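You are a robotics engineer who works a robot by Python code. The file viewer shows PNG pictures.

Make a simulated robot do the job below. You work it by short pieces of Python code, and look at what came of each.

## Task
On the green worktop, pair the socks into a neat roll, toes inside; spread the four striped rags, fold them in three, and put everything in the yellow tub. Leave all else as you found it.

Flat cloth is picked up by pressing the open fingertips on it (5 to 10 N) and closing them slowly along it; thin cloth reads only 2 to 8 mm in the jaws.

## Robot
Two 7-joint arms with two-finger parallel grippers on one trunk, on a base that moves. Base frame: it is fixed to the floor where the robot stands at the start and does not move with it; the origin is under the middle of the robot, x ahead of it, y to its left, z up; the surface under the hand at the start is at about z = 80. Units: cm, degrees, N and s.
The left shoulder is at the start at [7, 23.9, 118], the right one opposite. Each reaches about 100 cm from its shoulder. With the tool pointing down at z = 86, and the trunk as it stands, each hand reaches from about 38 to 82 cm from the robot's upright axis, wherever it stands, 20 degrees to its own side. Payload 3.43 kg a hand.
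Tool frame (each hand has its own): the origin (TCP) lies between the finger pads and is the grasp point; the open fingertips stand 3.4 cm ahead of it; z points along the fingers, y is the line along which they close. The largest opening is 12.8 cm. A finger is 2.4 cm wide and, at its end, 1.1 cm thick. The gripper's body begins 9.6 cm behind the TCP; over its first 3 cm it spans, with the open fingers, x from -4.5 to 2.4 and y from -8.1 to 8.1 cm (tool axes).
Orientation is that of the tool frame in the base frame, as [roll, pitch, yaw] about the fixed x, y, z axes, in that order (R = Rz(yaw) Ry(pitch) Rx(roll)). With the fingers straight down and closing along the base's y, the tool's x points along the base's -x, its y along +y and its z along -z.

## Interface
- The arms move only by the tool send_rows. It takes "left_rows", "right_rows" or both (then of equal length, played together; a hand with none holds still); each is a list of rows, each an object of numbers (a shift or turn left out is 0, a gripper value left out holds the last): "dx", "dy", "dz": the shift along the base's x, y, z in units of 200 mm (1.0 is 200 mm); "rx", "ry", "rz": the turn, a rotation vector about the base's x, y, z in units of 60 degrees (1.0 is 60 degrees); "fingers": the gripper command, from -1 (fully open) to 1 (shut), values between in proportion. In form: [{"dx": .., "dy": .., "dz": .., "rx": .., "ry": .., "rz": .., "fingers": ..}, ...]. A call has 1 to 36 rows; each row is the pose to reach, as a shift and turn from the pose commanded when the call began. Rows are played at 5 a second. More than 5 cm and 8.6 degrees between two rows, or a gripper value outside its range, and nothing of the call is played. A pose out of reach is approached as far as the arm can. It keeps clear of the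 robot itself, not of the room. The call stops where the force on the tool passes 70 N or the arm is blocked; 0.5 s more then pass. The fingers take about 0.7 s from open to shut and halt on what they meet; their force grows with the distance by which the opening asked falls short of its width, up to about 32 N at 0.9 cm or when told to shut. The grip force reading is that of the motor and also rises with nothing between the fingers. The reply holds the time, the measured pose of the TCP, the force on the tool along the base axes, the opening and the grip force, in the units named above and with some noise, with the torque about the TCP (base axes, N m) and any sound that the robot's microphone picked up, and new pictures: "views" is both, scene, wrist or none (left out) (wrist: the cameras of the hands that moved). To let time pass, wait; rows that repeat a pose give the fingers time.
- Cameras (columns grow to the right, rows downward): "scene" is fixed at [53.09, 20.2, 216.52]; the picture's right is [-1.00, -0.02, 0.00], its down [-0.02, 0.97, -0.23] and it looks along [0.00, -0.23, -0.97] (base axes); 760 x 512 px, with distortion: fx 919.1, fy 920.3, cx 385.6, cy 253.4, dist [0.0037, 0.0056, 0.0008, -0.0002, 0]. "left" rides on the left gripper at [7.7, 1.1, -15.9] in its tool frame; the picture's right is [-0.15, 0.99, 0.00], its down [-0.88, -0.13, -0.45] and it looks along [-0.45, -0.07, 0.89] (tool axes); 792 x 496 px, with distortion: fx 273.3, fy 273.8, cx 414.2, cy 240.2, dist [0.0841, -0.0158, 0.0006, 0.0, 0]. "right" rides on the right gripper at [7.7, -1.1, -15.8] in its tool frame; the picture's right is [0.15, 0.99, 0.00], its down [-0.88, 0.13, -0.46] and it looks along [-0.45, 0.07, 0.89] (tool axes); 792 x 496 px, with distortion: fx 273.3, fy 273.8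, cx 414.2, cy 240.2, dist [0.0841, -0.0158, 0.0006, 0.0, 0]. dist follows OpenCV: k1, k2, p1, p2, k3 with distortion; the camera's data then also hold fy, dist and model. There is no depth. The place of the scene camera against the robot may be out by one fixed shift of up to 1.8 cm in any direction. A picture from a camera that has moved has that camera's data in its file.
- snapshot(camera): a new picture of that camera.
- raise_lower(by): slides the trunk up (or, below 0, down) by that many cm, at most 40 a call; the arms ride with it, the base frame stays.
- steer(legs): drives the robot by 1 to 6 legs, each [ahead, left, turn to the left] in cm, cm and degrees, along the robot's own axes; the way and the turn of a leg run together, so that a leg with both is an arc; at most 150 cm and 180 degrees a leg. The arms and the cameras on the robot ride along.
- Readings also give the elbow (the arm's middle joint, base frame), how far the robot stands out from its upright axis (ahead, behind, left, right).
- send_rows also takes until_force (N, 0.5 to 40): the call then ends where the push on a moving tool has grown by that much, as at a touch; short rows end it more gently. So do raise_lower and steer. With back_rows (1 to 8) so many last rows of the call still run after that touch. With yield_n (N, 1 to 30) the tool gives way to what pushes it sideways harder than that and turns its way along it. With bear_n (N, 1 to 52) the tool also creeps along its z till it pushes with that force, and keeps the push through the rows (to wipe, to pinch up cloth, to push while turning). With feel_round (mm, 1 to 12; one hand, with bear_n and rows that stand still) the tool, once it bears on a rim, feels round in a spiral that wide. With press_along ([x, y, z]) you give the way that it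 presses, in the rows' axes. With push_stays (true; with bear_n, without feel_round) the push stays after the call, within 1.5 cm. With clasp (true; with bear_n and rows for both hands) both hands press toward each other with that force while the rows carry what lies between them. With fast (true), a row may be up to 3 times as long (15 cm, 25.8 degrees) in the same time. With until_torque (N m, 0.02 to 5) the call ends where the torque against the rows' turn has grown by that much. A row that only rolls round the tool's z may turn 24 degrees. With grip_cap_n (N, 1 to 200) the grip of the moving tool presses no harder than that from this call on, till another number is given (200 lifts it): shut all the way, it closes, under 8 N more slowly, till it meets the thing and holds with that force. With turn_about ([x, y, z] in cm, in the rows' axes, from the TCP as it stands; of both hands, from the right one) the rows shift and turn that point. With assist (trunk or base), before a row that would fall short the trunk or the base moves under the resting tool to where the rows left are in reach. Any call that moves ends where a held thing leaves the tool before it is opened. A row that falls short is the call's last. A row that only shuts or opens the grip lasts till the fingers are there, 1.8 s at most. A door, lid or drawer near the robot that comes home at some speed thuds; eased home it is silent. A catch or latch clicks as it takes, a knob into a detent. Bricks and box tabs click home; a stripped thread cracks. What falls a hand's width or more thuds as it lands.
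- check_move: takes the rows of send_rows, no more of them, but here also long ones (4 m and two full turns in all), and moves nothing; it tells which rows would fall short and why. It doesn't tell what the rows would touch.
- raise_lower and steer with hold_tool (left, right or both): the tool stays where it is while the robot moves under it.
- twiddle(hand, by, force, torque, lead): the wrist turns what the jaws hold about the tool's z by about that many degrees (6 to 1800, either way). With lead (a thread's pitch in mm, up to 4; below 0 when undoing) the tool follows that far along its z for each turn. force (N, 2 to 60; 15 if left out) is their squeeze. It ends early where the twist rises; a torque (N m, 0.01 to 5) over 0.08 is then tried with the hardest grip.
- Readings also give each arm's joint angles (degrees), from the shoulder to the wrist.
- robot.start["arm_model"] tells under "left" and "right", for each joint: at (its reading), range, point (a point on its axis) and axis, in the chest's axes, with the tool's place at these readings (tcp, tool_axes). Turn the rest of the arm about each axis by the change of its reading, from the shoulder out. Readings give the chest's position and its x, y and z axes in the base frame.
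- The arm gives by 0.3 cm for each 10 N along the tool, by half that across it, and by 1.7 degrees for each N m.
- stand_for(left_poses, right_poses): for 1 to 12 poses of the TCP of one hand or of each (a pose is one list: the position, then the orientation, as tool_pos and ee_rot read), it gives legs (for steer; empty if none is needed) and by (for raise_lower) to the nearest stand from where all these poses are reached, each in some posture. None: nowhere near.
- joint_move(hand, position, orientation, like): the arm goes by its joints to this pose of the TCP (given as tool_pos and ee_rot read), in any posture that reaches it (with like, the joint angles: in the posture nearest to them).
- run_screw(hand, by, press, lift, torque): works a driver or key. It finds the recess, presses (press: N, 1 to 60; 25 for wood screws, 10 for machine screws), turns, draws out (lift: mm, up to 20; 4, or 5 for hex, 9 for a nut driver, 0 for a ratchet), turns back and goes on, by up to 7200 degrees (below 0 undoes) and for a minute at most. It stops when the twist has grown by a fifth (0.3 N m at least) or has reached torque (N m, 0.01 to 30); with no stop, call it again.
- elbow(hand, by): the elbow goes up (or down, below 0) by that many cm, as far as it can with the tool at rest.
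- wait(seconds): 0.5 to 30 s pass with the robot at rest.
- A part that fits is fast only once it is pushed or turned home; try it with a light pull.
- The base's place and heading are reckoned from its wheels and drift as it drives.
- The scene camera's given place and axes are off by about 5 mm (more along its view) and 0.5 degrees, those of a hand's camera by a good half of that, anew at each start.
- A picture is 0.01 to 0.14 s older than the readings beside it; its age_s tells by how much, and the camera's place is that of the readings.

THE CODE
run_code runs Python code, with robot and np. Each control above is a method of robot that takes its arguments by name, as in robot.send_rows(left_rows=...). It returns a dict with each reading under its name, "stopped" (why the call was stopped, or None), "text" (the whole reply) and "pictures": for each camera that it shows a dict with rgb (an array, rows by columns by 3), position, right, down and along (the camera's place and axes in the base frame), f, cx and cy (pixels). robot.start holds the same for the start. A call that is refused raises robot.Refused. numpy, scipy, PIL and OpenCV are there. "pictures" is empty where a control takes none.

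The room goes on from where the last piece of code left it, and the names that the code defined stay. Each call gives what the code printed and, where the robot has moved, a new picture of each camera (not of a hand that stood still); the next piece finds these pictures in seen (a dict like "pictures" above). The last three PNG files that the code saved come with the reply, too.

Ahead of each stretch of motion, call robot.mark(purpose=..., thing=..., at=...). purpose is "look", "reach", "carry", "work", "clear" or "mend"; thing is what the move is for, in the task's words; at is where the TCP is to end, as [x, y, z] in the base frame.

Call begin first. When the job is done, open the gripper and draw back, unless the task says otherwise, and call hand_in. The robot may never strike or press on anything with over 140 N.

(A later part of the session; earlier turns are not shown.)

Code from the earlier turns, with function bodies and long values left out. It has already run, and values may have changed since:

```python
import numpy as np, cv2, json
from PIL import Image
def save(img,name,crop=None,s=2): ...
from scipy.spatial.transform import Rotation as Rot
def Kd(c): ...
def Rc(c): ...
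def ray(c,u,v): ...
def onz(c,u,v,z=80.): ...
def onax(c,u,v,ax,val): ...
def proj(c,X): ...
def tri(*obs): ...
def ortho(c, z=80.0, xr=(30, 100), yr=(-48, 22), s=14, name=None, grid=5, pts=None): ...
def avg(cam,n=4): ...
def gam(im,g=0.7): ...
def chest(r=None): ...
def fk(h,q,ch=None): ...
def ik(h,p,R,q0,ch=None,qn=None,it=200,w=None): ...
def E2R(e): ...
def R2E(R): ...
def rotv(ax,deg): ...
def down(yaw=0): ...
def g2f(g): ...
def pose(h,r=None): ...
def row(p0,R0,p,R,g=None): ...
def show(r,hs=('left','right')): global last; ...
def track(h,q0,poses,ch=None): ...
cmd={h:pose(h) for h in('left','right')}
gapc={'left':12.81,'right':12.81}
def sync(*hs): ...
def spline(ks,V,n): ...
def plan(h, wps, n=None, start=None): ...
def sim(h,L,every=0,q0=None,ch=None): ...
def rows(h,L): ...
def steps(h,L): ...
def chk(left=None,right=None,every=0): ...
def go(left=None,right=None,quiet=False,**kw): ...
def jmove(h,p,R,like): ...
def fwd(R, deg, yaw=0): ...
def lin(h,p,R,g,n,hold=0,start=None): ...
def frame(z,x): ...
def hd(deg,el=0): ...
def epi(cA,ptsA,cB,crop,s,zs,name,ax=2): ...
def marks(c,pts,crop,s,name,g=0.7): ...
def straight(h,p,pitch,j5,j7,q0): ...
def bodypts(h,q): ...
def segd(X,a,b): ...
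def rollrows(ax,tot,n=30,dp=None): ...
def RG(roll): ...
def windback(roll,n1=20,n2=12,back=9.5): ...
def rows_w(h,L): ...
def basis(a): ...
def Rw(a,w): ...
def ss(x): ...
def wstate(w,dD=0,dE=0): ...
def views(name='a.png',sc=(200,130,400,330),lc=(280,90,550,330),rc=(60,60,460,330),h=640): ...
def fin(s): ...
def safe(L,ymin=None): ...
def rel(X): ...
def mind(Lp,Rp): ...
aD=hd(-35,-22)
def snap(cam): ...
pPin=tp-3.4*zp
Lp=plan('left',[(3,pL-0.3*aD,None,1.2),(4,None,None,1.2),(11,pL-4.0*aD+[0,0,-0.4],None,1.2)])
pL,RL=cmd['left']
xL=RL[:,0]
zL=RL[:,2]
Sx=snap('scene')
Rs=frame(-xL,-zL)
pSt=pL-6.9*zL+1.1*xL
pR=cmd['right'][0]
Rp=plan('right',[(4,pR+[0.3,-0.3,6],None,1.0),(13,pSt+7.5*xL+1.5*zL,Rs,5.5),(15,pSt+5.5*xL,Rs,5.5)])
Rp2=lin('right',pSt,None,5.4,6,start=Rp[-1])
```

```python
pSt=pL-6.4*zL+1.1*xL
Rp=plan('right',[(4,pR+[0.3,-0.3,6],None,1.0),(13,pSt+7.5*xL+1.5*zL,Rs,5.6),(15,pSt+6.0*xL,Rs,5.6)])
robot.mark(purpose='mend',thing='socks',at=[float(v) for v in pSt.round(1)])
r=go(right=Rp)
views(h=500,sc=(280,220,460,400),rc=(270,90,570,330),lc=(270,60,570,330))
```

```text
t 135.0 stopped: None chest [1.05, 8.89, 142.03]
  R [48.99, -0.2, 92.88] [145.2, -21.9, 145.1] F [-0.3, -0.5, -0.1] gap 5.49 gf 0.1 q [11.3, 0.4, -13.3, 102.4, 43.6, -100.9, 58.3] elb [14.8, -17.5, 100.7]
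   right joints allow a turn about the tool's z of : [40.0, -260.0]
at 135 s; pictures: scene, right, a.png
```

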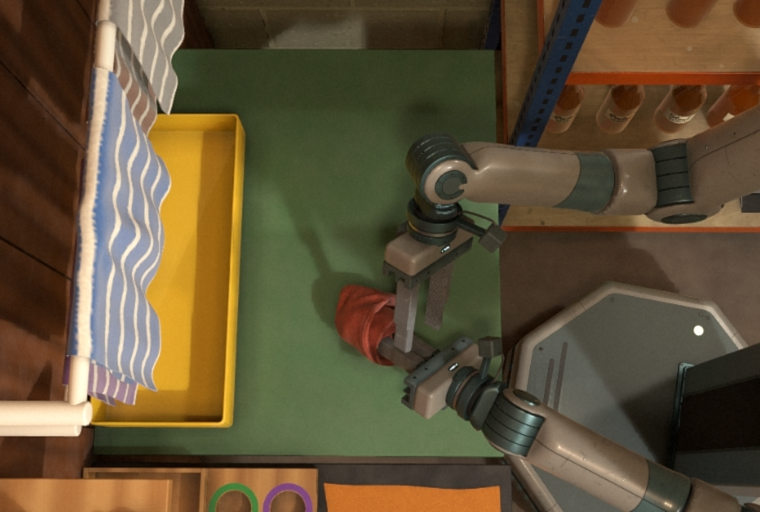

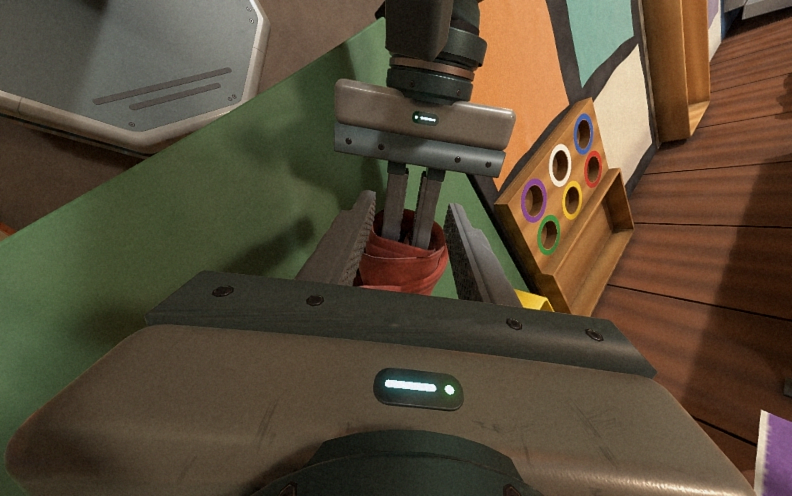

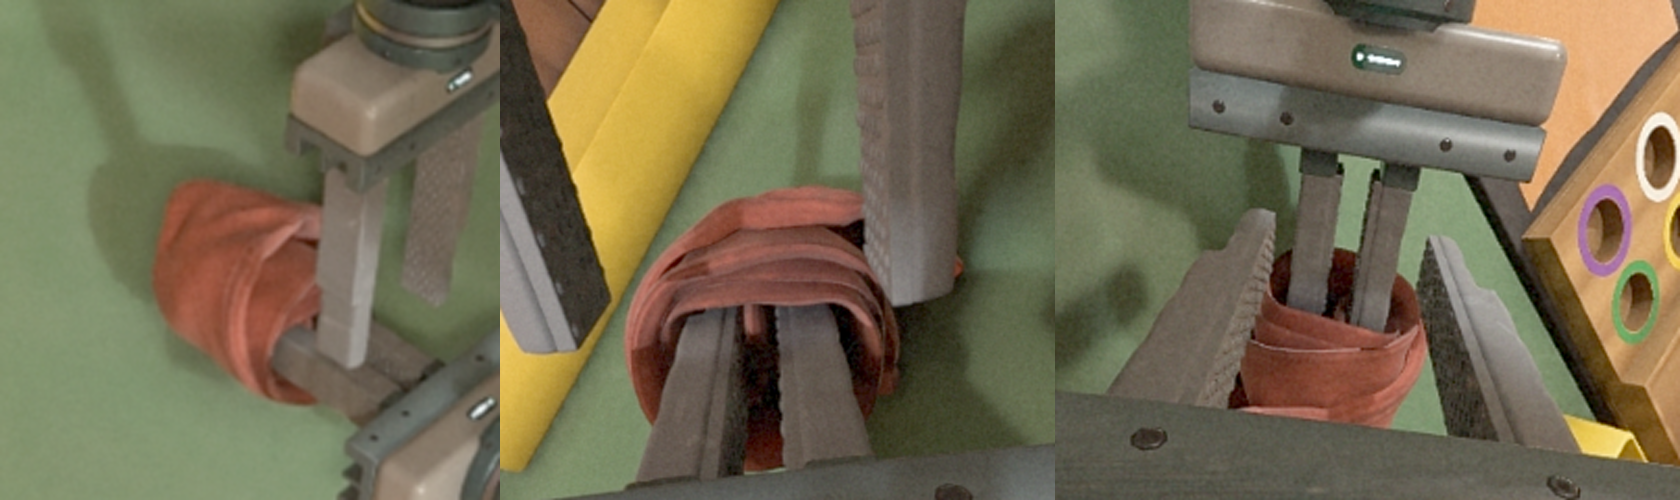

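```python
Rx=snap('right')
def onplane(c,u,v,p,n):
    r=ray(c,u,v); o=np.array(c['position']); return o+r*((p-o)@n)/(r@n)
pL,RL=pose('left')
# picture of the plane of the left fingers' top faces
ys=np.arange(-5,5,1/50); zs=np.arange(-11,1,1/50); Y,Z=np.meshgrid(ys,zs)
X=pL+1.25*RL[:,0]+Y.ravel()[:,None]*RL[:,1]+Z.ravel()[:,None]*RL[:,2]
uv=proj(Rx,X).astype(np.float32); im=cv2.remap(gam(Rx['rgb'],.6),uv[:,0].reshape(Y.shape),uv[:,1].reshape(Y.shape),cv2.INTER_CUBIC)
for y in range(-4,5): cv2.line(im,(int((y+5)*50),0),(int((y+5)*50),600),(255,255,0) if y==0 else (200,200,200),1)
for z in range(-10,1,2): cv2.putText(im,str(z),(2,int((z+11)*50)),0,.5,(255,255,0),1)
Image.fromarray(im).save('a.png')
```

```text
at 135 s; pictures: a.png
```

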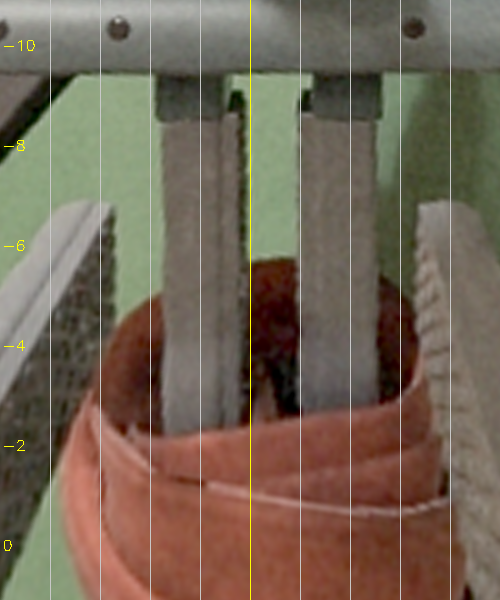

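```python
pL,RL=cmd['left']
pSt=pL-6.4*zL+0.1*xL
r=go(right=plan('right',[(6,pSt,None,5.1)]),until_force=5)
if not r['stopped']:
    Lp=plan('left',[(10,pL-5.5*zL,None,1.2)])
    Rp=plan('right',[(10,pSt+0.0*zL,None,5.1)])
    r=go(Lp,Rp)
views(h=500,sc=(290,220,470,400),rc=(270,90,570,330),lc=(270,90,570,330))
```

```text
t 138.5 stopped: None chest [1.05, 8.89, 142.03]
  R [49.48, 4.41, 87.56] [145.2, -22.1, 145.1] F [-0.3, -0.5, 0.3] gap 5.21 gf 0.0 q [10.1, -2.7, -16.8, 93.8, 39.5, -92.3, 54.7] elb [14.4, -14.8, 100.5]
   right joints allow a turn about the tool's z of : [20.0, -260.0]
t 141.3 stopped: None chest [1.03, 8.91, 142.06]
  L [50.2, 3.94, 87.15] [-125.3, -49.3, -97.0] F [1.1, 0.1, -0.6] gap 1.18 gf 0.1 q [-17.0, -0.2, -17.1, 104.8, 16.3, -22.3, 121.7] elb [2.3, 31.9, 100.2]
  R [49.48, 4.34, 87.58] [145.0, -21.9, 145.2] F [-0.3, -0.6, 0.0] gap 5.21 gf 0.0 q [10.0, -2.6, -16.8, 93.9, 39.6, -92.1, 54.5] elb [14.3, -14.9, 100.5]
   left joints allow a turn about the tool's z of : [360.0, -40.0]
   right joints allow a turn about the tool's z of : [20.0, -260.0]
at 142 s; pictures: scene, right, left, a.png
```

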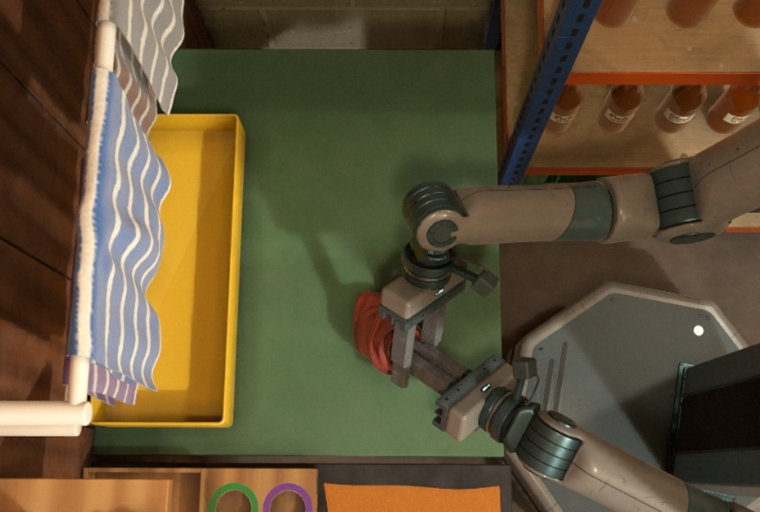

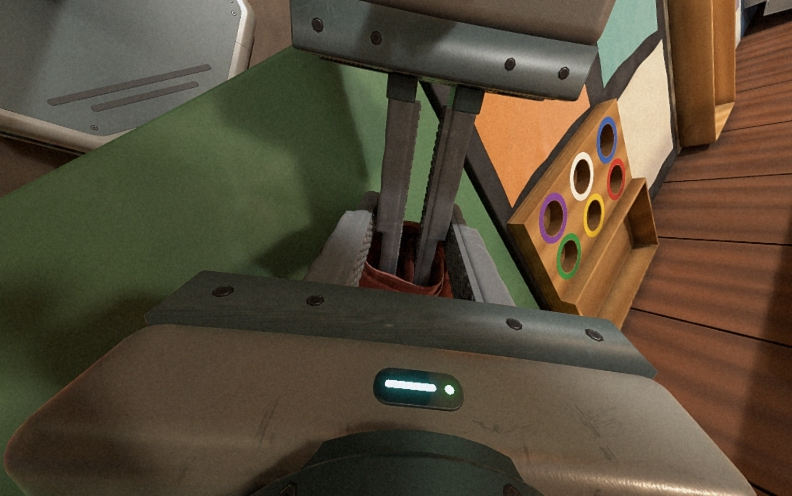

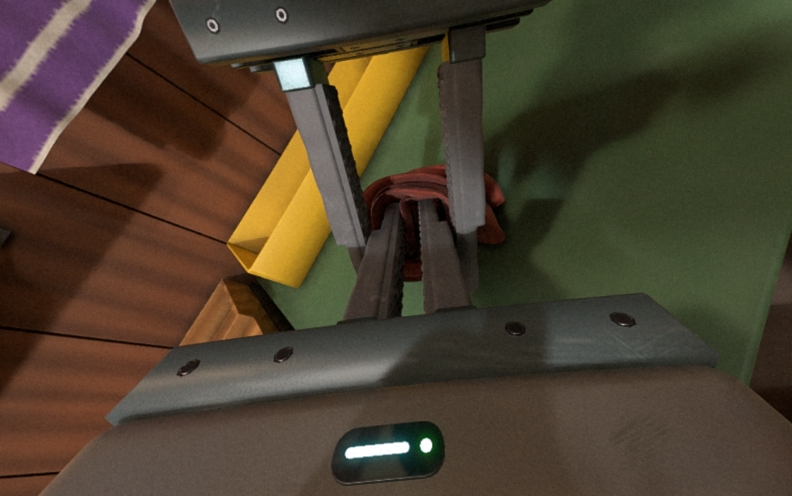

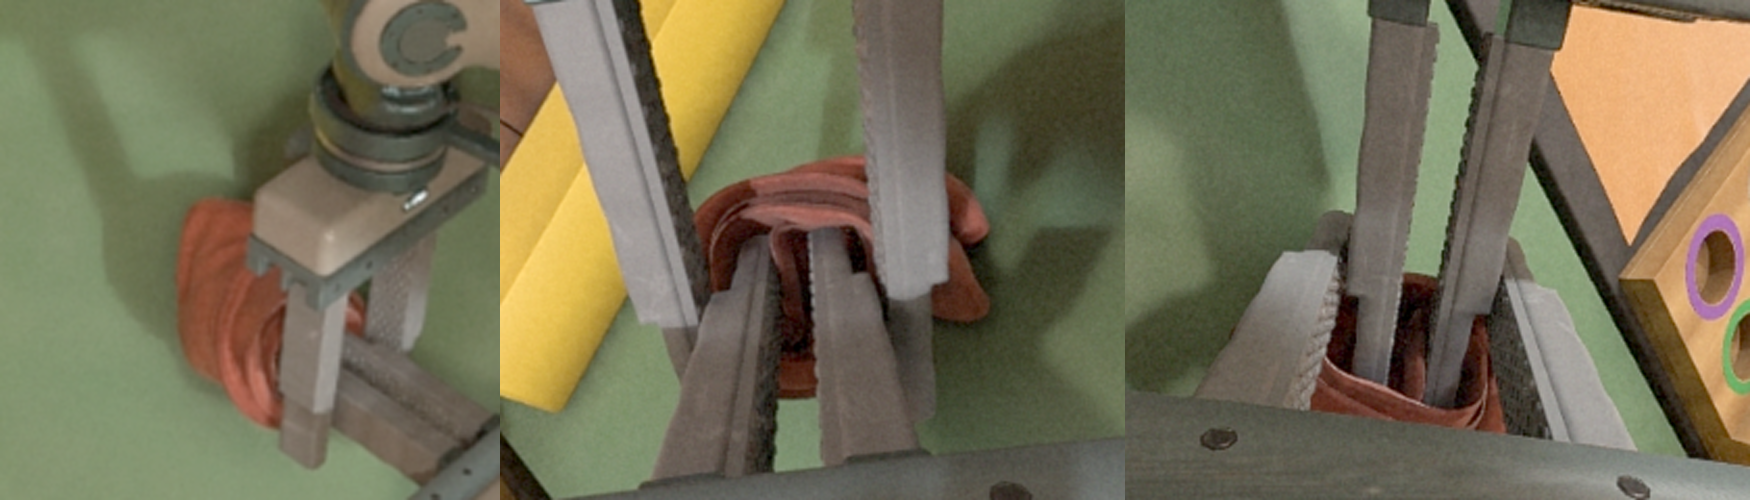

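```python
robot.mark(purpose='clear',thing='socks',at=[42,12,92])
pL,RL=cmd['left']; dn=np.array([0,0,-1.7])
Lp=plan('left',[(4,pL-0.8*zL+dn,None,1.2),(11,pL-5.5*zL+dn,None,1.2)])
Rp=plan('right',[(4,cmd['right'][0]+dn,None,5.1),(11,None,None,5.1)])
r=go(Lp,Rp)
views(h=500,sc=(290,220,470,400),rc=(270,90,570,330),lc=(270,90,570,330))
```

```text
t 145.1 stopped: None chest [0.99, 8.93, 142.06]
  L [46.07, 6.89, 87.54] [-125.3, -49.3, -97.0] F [1.3, -0.4, 0.2] gap 1.18 gf 0.1 q [-23.1, 2.8, -16.8, 110.0, 18.1, -20.7, 121.0] elb [-1.7, 34.9, 101.5]
  R [49.5, 4.41, 85.89] [145.1, -22.1, 145.2] F [-0.5, -1.1, -0.4] gap 4.9 gf 0.0 q [9.9, -2.5, -16.8, 91.2, 39.7, -90.0, 52.8] elb [14.2, -14.9, 100.5]
   left joints allow a turn about the tool's z of : [360.0, -50.0]
   right joints allow a turn about the tool's z of : [30.0, -250.0]
at 146 s; pictures: scene, right, left, a.png
```

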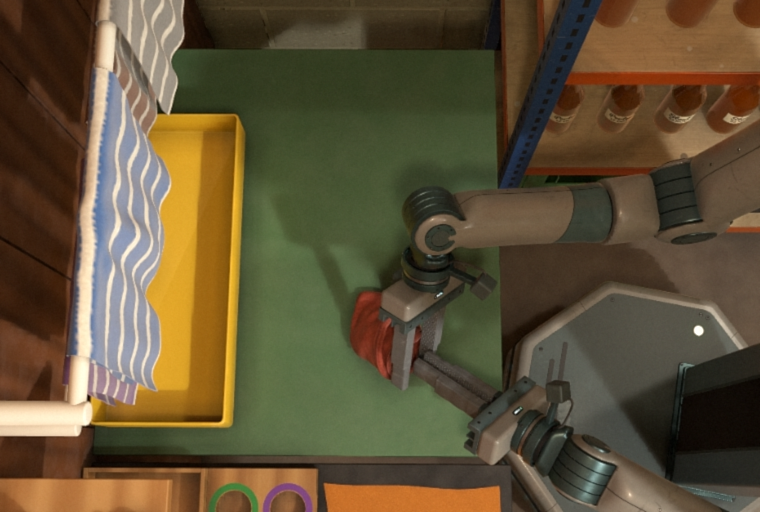

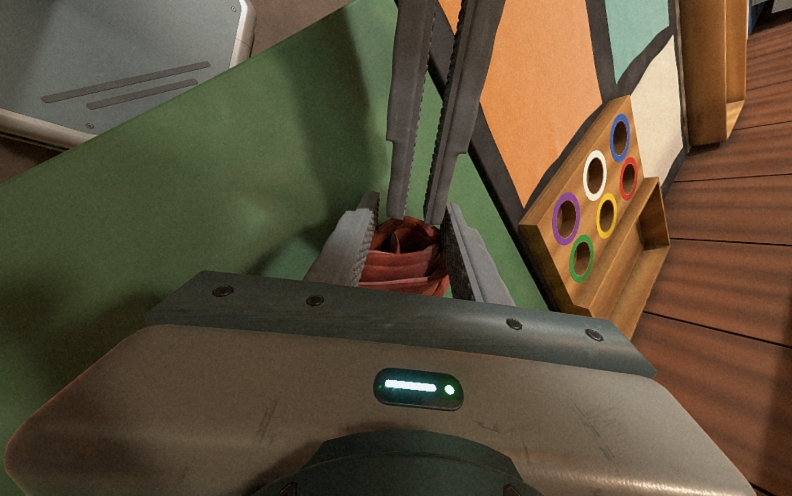

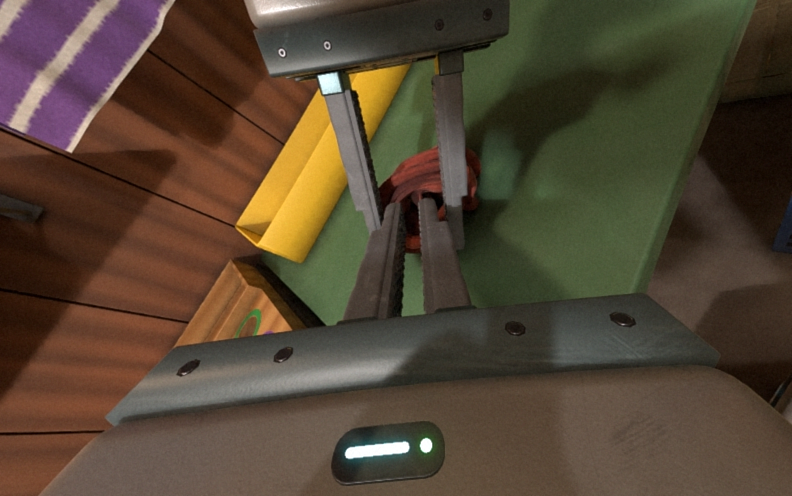

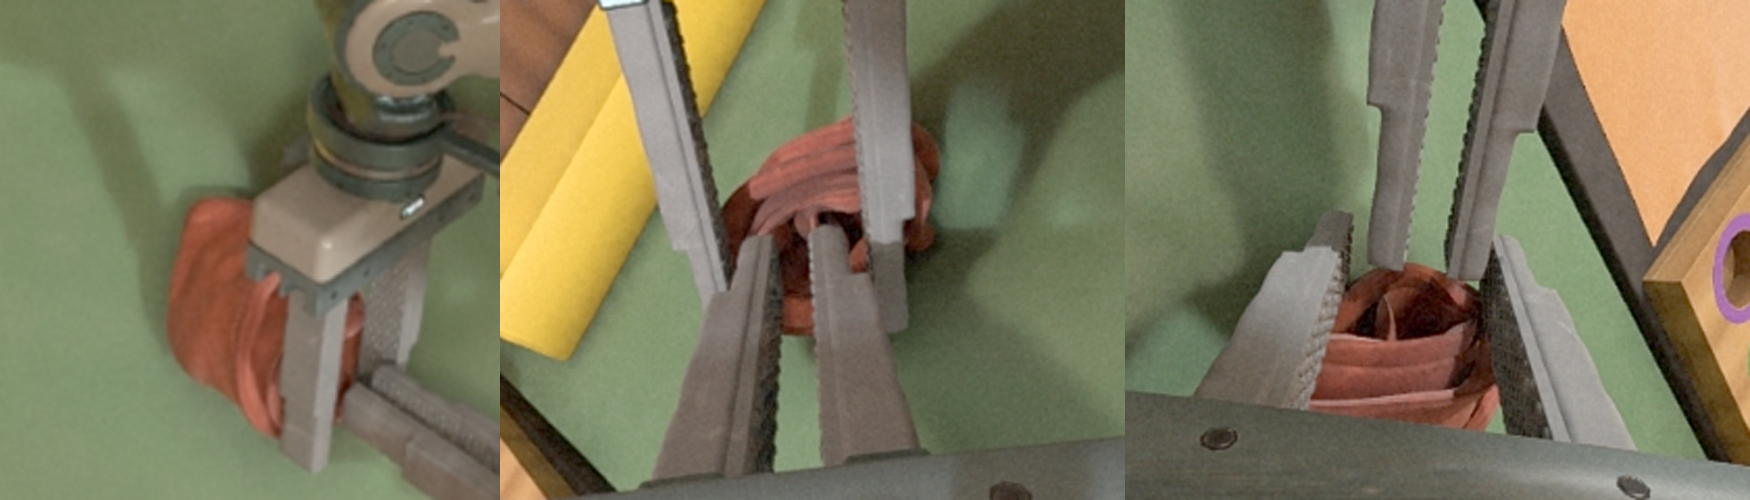

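```python
pR=cmd['right'][0]
Rp=plan('right',[(4,pR+5.5*xL-0.3*zL,None,5.6),(12,[53,-1.5,94.5],fwd(down(-35),14,-35),11)])
chk(right=Rp); safe(Rp)
robot.mark(purpose='reach',thing='socks',at=[55,0,84.5])
r=go(right=Rp)
views(h=560,sc=(320,270,450,400),rc=(300,90,530,290),lc=(340,110,510,280))
```

```text
steps right 12 (np.float64(1.69), np.float64(8.88))
 sim right err 0.01 margins [ 76.  21. 104.  40. 121.   2. 104.] q end [  24.8   -0.2  -42.8  100.3    4.1 -113.4   67.7] elb end [ 23.5 -17.  104.3] elb y -17.8 -15.3 zmin 100.6
 check: every row is in reach
 shelf clearance 12.6 elbow end [ 23.5 -17.  104.3]
Traceback (most recent call last):
  File "code61", line 6, in <module>
    r=go(right=Rp)
  File "code8", line 60, in go
    r=robot.send_rows(**{h+'_rows':rows(h,L[i:i+m]) for h,L in D.items()},**kw)
Refused: row 8 steps farther than a row can; nothing moved
at 146 s; pictures: scene
```

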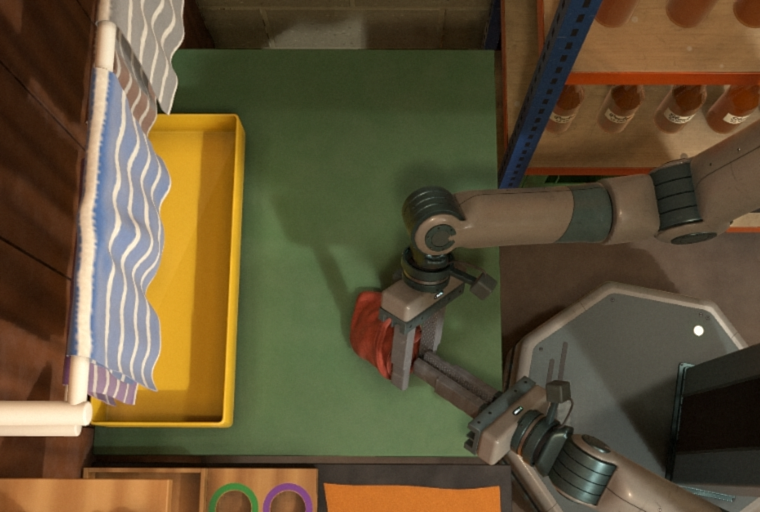

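```python
_go=go
def resample(D):
    n=len(next(iter(D.values()))); out={h:[] for h in D}; prev={h:(cmd[h][0],cmd[h][1],gapc[h]) for h in D}
    for i in range(n):
        k=1
        for h,L in D.items():
            d=np.linalg.norm(L[i][0]-prev[h][0]); a=np.degrees(Rot.from_matrix(L[i][1]@prev[h][1].T).magnitude())
            k=max(k,int(np.ceil(d/4.9)),int(np.ceil(a/8.4)))
        for h,L in D.items():
            out[h]+=lin(h,L[i][0],L[i][1],L[i][2],k,start=prev[h]); prev[h]=L[i]
    return out
def go(left=None,right=None,raw=False,**kw):
    D={h:L for h,L in(('left',left),('right',right)) if L is not None}
    n=max(len(L) for L in D.values()); D={h:L+[L[-1]]*(n-len(L)) for h,L in D.items()}
    if not raw: D=resample(D)
    return _go(**D,**kw)
Rp=plan('right',[(4,pR+5.5*xL-0.3*zL,None,5.6),(13,[53,-1.5,94.5],fwd(down(-35),16,-35),11)])
r=go(right=Rp)
views(h=560,sc=(320,270,450,400),rc=(300,90,530,290),lc=(340,110,510,280))
```

```text
t 149.4 stopped: None chest [1.03, 8.94, 142.06]
  R [53.0, -1.42, 94.52] [-179.9, 16.0, 145.0] F [-1.7, 0.9, -0.4] gap 11.0 gf 0.1 q [24.0, -0.2, -43.8, 102.0, 1.5, -113.5, 67.8] elb [23.1, -16.9, 103.9]
   right joints allow a turn about the tool's z of : [30.0, -310.0]
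at 149 s; pictures: scene, right, a.png
```

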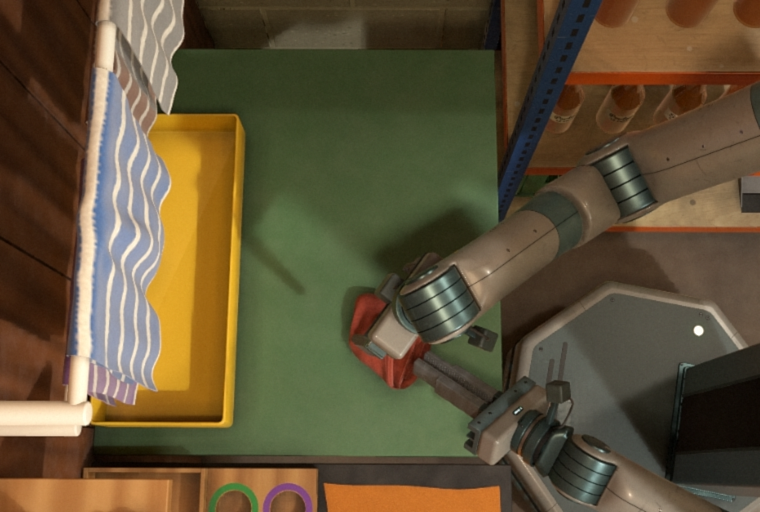

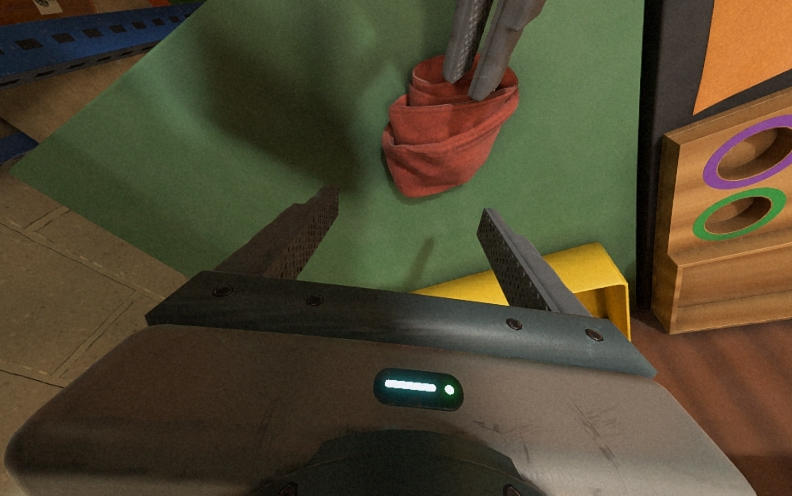

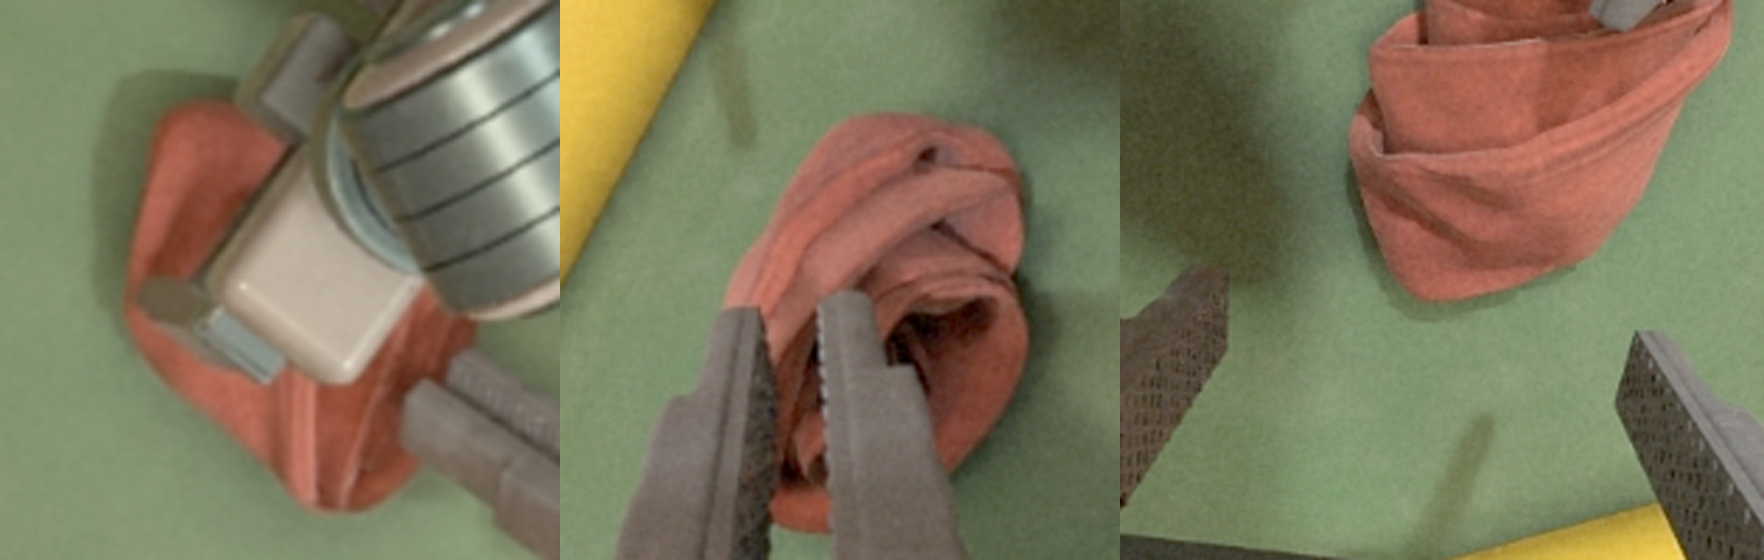

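```python
Rx=avg('right',3); Lx=avg('left',3)
a_=cv2.resize(gam(Rx['rgb'],.6)[40:215,365:540],None,fx=4.5,fy=4.5,interpolation=cv2.INTER_CUBIC)
b_=gam(ortho(Rx,z=82,xr=(44,62),yr=(-7,11),s=43.75,grid=2),.6)
Image.fromarray(np.hstack([a_,cv2.resize(b_,(788,a_.shape[0]))])).save('a.png')
```

```text
at 149 s; pictures: a.png
```

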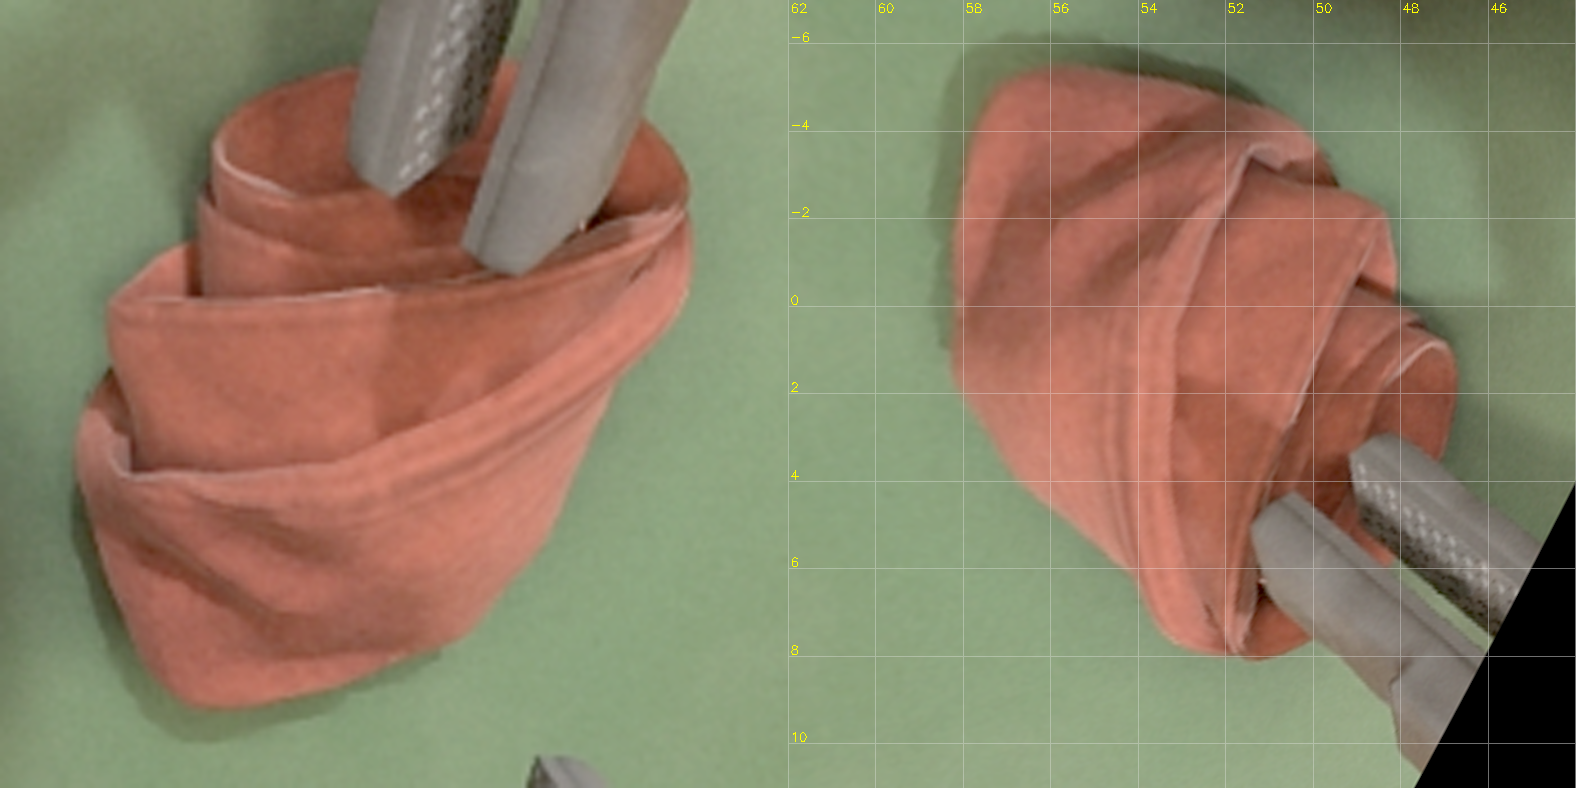

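```python
a2=hd(-31); pL,RL=cmd['left']
tipT=np.array([46.5,1.7,82.1]); pLt=tipT-3.4*RL[:,2]
Lp=plan('left',[(5,pLt+[-0.6,0.9,3.2],None,1.2),(11,pLt,None,1.2)])
Rv=down(-31)
Rp=plan('right',[(7,[58.8,-5.4,90],fwd(Rv,3,-31),0.2),(12,[59.0,-5.5,83.85],Rv,0)])
chk(Lp,Rp)
robot.mark(purpose='mend',thing='socks',at=[55.6,-3.5,83.85])
r=go(Lp,Rp)
views(h=500,sc=(310,260,450,400),rc=(300,20,560,260),lc=(290,90,520,290))
```

```text
steps left 11 (np.float64(0.99), np.float64(0.0))
 sim left err 0.01 margins [ 41.  22. 128.  35. 146.  95.  51.] q end [-22.8  -0.3 -19.4 101.   16.3 -12.9 119.4] elb end [ -2.1  32.4 101.4] elb y 32.4 34.4 zmin 101.4
 steps right 12 (np.float64(1.55), np.float64(2.52))
 sim right err 0.01 margins [ 91.  22. 104.  44. 147.   3. 105.] q end [ 30.8  -0.7 -34.7  70.1  16.6 -96.5  53.8] elb end [ 27.5 -17.7 106.8] elb y -18.4 -17.1 zmin 104.3
Traceback (most recent call last):
  File "code64", line 7, in <module>
    chk(Lp,Rp)
    ~~~^^^^^^^
  File "code8", line 52, in chk
    print(' check:',robot.check_move(**kw)['text'])
                    ~~~~~~~~~~~~~~~~^^^^^^
Refused: give rows for one hand, or as many for the one as for the other
at 149 s; pictures: none, as the robot has not moved
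```

```python
_chk=chk
def chk(left=None,right=None,every=0):
    if left and right:
        n=max(len(left),len(right)); left=left+[left[-1]]*(n-len(left)); right=right+[right[-1]]*(n-len(right))
    _chk(left,right,every)
robot.mark(purpose='mend',thing='socks',at=[55.6,-3.5,83.85])
r=go(Lp,Rp)
views(h=500,sc=(310,260,450,400),rc=(300,20,560,260),lc=(290,90,520,290))
```

```text
t 152.5 stopped: None chest [1.07, 8.91, 142.06]
  L [43.92, 3.63, 83.4] [-125.3, -49.3, -97.0] F [0.8, 0.4, -0.5] gap 1.18 gf 0.2 q [-23.4, -0.2, -19.3, 101.8, 17.2, -13.0, 118.2] elb [-2.3, 32.6, 101.6]
  R [58.92, -5.37, 83.84] [-180.0, 0.2, 148.9] F [-0.4, 0.3, 0.1] gap 0.0 gf 25.3 q [29.8, -0.9, -34.1, 72.0, 15.4, -97.4, 53.8] elb [27.1, -17.5, 106.3]
   left joints allow a turn about the tool's z of : [360.0, -60.0]
   right joints allow a turn about the tool's z of : [70.0, -260.0]
at 153 s; pictures: scene, right, left, a.png
```

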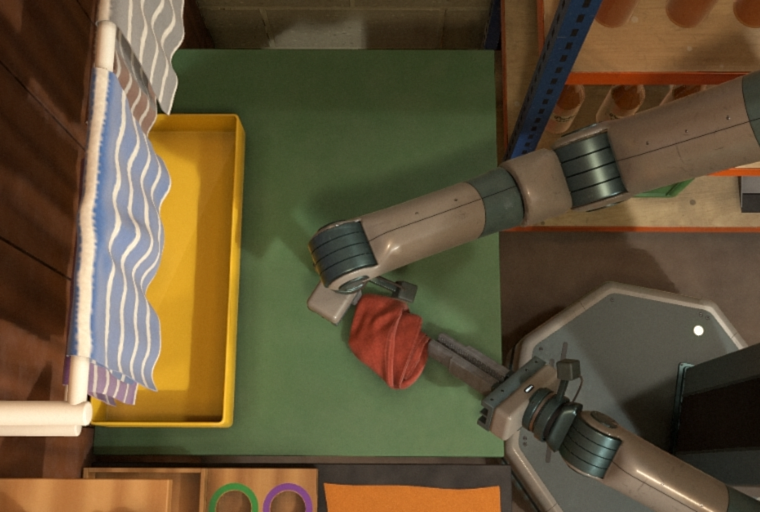

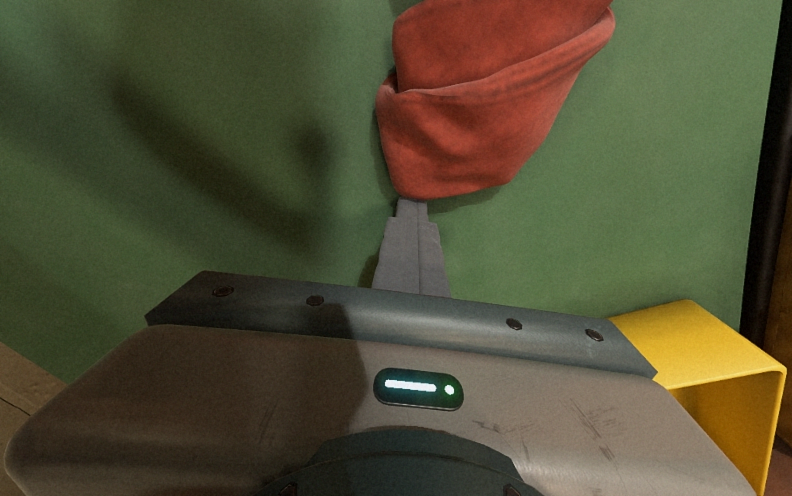

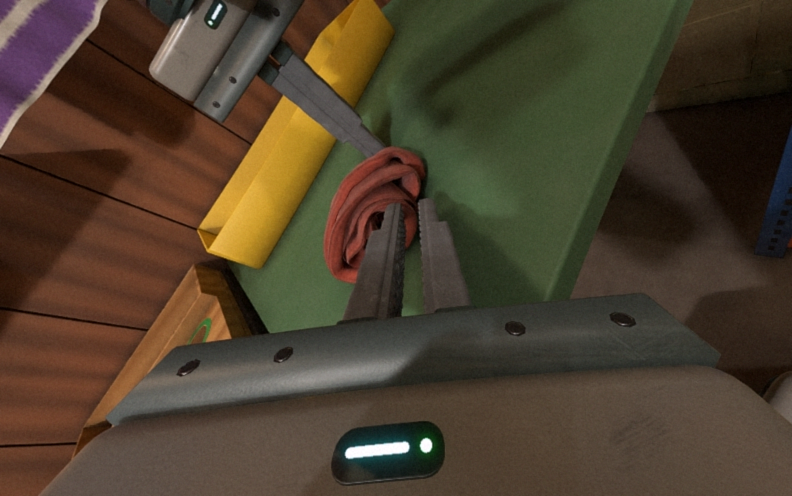

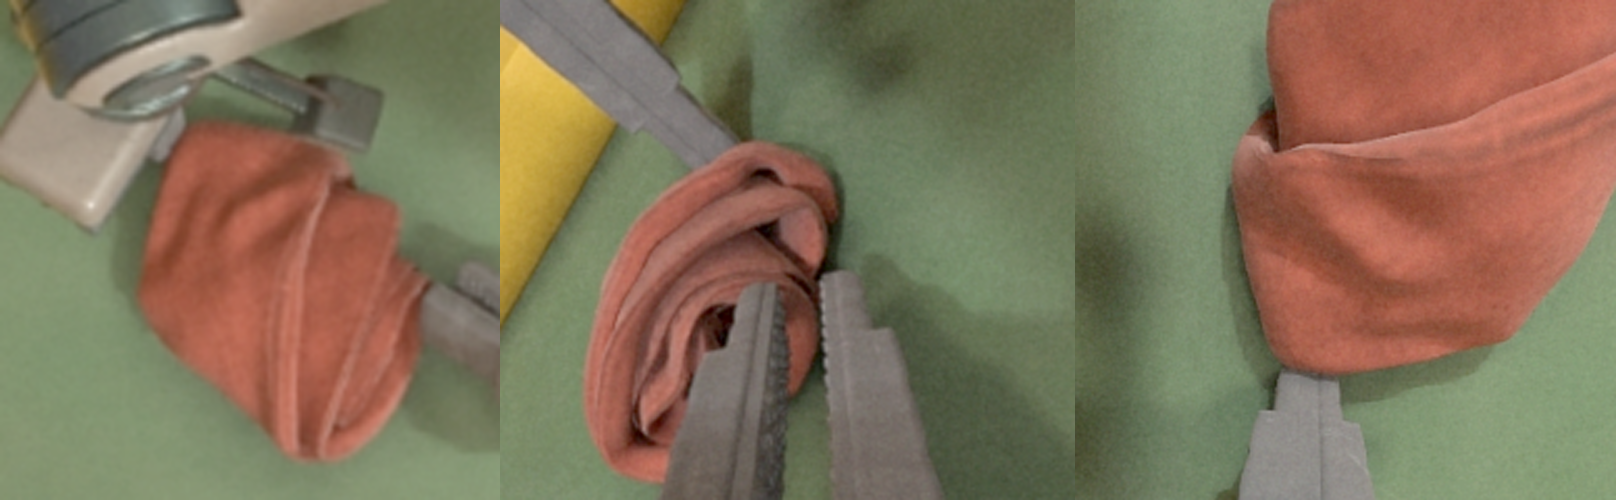

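```python
Rp=lin('right',cmd['right'][0]+4.0*hd(152),None,0,9)
r=go(right=Rp)
views(h=500,sc=(320,260,460,400),rc=(300,20,580,260),lc=(290,90,520,290))
```

```text
t 154.8 stopped: None chest [1.05, 8.92, 142.06]
  R [55.48, -3.48, 83.88] [-180.0, 0.2, 148.9] F [0.1, -0.2, -0.1] gap 0.0 gf 25.0 q [25.5, -0.8, -35.3, 79.1, 13.8, -100.3, 56.3] elb [24.4, -17.1, 104.6]
   right joints allow a turn about the tool's z of : [50.0, -270.0]
at 155 s; pictures: scene, right, a.png
```

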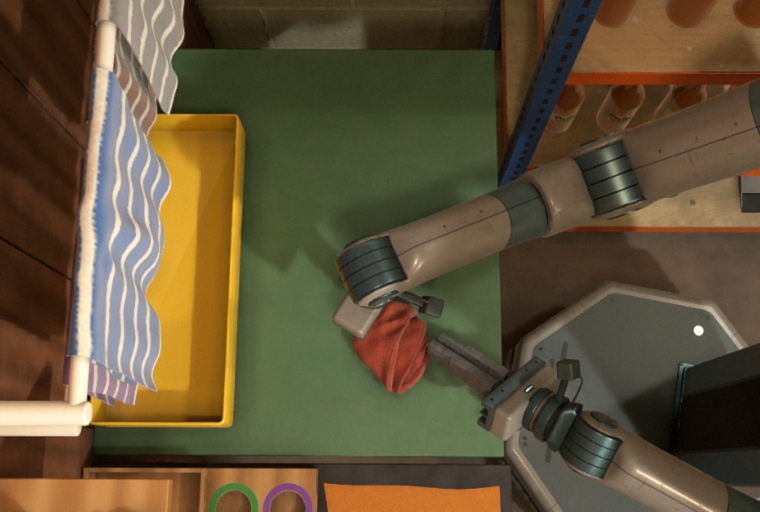

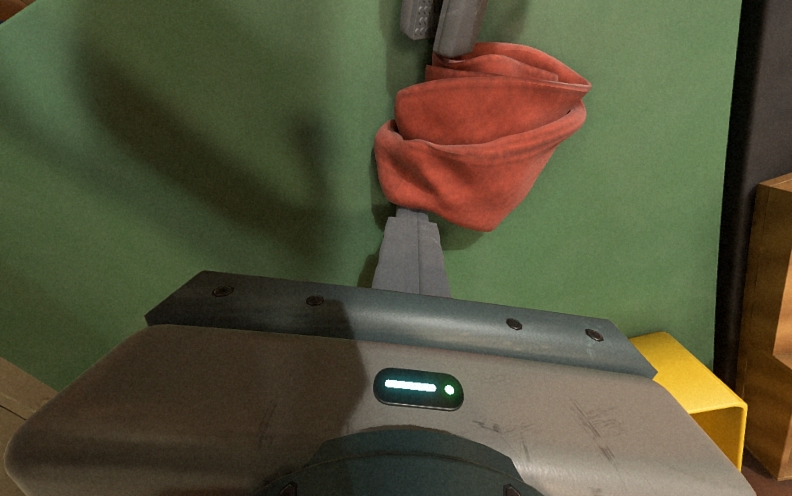

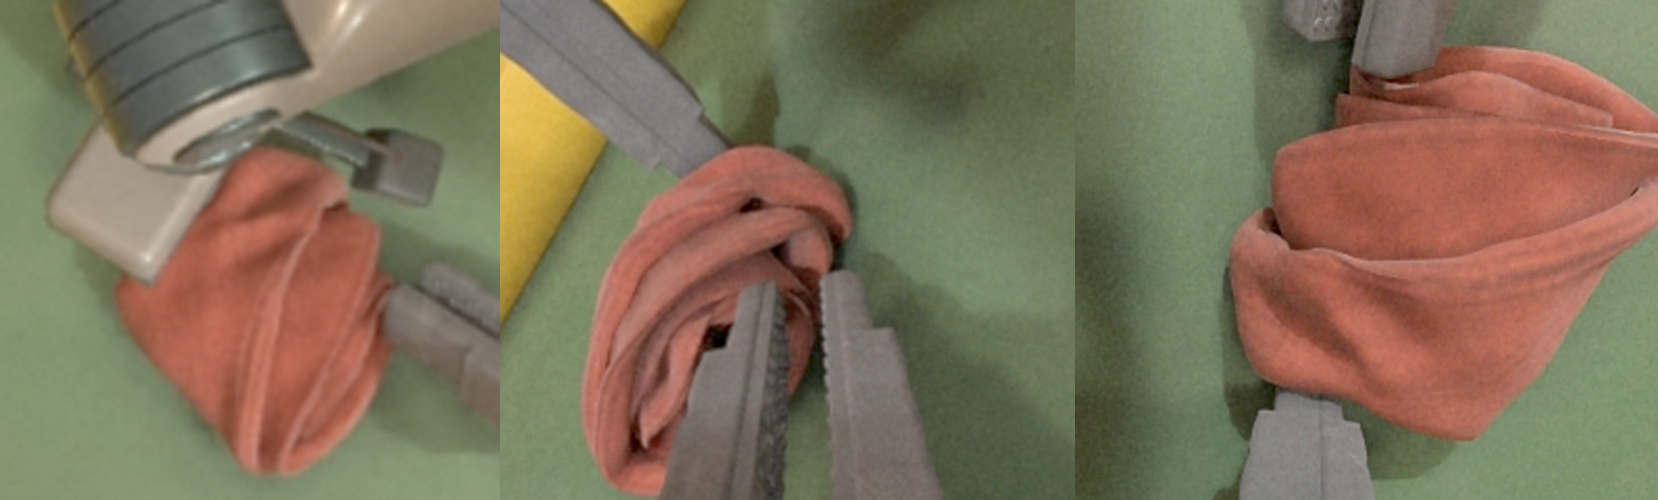

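```python
pR=cmd['right'][0]
Rg=fwd(down(-29),18,-29); pGr=np.array([53.0,1.2,80.75])-3.4*Rg[:,2]
Rp=plan('right',[(2,pR+[0.9,-0.5,1.5],None,0),(5,pR+[0.3,0.5,6.5],fwd(down(-30),7,-30),3),(10,pGr-6.3*Rg[:,2],Rg,11.6),(11,pGr-5.3*Rg[:,2],Rg,11.6)])
pL,RL=cmd['left']
Lp=plan('left',[(3,pL+[-1.5,2,3.5],None,1.2),(11,[43,16,94],Rw(hd(-24,-12),465),2.5)])
chk(Lp,Rp); safe(Rp); print(mind(Lp,Rp))
robot.mark(purpose='reach',thing='socks',at=[float(v) for v in pGr.round(1)])
r=go(Lp,Rp)
Rx=snap('right'); ortho(Rx,z=82,xr=(44,62),yr=(-7,11),s=36,grid=2,name='a.png',pts=[np.array([53,1.2,0])+s*hd(-119) for s in(-5.8,0,5.8)]);
```

```text
steps left 11 (np.float64(2.0), np.float64(7.03))
 sim left err 0.01 margins [ 32.  23. 128.  24. 147.  96.  53.] q end [-34.    6.3 -12.2 119.6  -0.5  -7.3 103.8] elb end [ -8.5  38.9 104.9] elb y 32.6 38.9 zmin 101.7
 steps right 11 (np.float64(2.23), np.float64(2.92))
 sim right err 0.01 margins [ 85.  22.  98.  45. 149.   8. 106.] q end [  19.2   -1.2  -48.8   97.5   -3.  -104.3   66.1] elb end [ 19.7 -15.3 102.5] elb y -17.5 -15.2 zmin 102.5
 check: every row is in reach
 shelf clearance 11.9 elbow end [ 19.7 -15.3 102.5]
[11. 13. 13. 13. 14. 14. 12. 10.  8.  7.  8.]
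t 157.8 stopped: None chest [0.97, 8.99, 142.01]
  L [43.02, 16.14, 94.06] [-102.5, -14.8, -110.8] F [1.1, 0.3, 0.6] gap 2.58 gf 0.0 q [-34.5, 6.3, -12.2, 120.2, -1.0, -7.3, 104.3] elb [-8.6, 39.1, 105.1]
  R [50.62, 2.68, 89.04] [180.0, 18.0, 151.1] F [-0.2, 0.9, 0.1] gap 11.65 gf 0.0 q [19.1, -1.0, -49.3, 98.4, -3.0, -104.8, 66.6] elb [19.8, -15.5, 102.3]
   left joints allow a turn about the tool's z of : [360.0, -140.0]
   right joints allow a turn about the tool's z of : [30.0, -320.0]
at 158 s; pictures: scene, right, left, a.png
```

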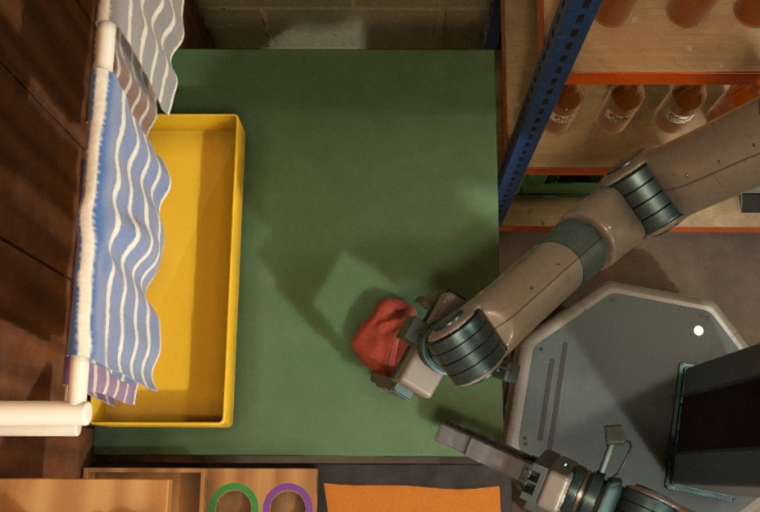

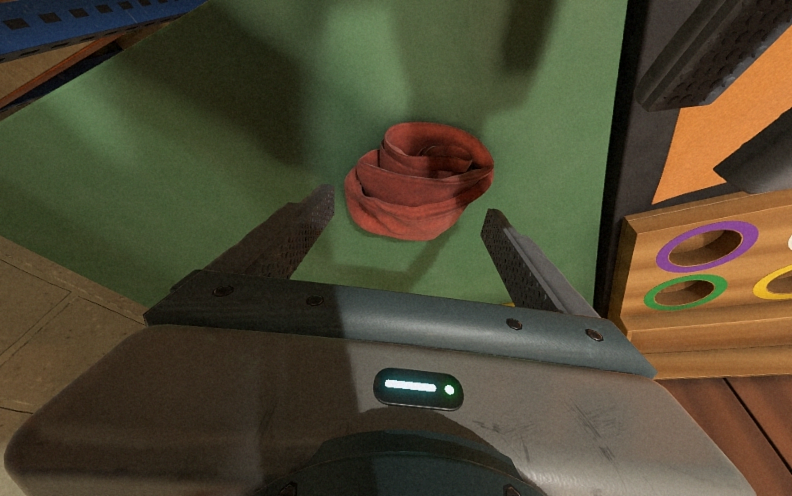

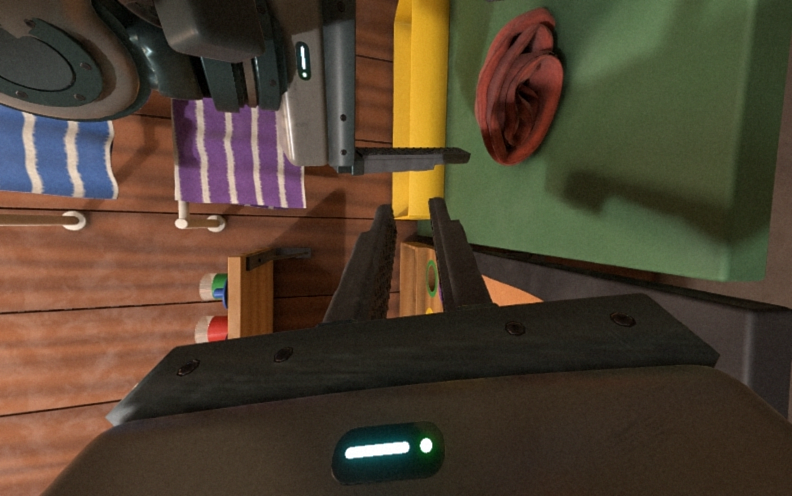

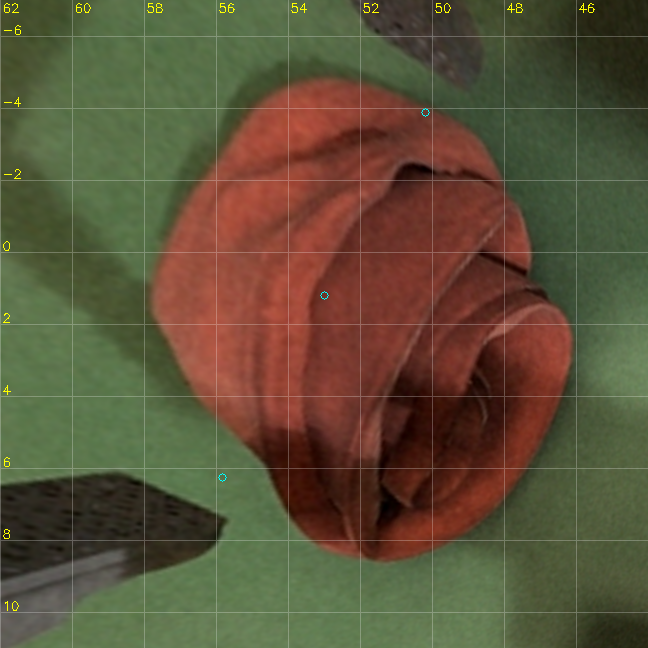

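```python
pGr=np.array([52.6,0.8,80.65])-3.4*Rg[:,2]
Rp=plan('right',[(2,pGr-4.2*Rg[:,2],None,12.8),(6,pGr,None,12.8)])
Rp+=lin('right',None,None,4.0,9,1,start=Rp[-1])
r=go(right=Rp)
views(h=500,sc=(320,260,460,400),rc=(290,90,550,320),lc=(420,0,640,200))
```

```text
t 163.4 stopped: None chest [0.97, 8.99, 142.0]
  R [51.68, 1.48, 83.95] [-179.8, 18.0, 151.1] F [-0.6, 1.1, 0.8] gap 3.91 gf 0.9 q [18.7, 0.2, -49.3, 90.9, -2.5, -96.2, 67.0] elb [19.3, -16.3, 102.1]
   left_mean force : [0.93, 0.13, 0.39]
   right_mean force : [-0.51, 1.02, 0.16]
   right joints allow a turn about the tool's z of : [40.0, -310.0]
at 163 s; pictures: scene, right, a.png
```

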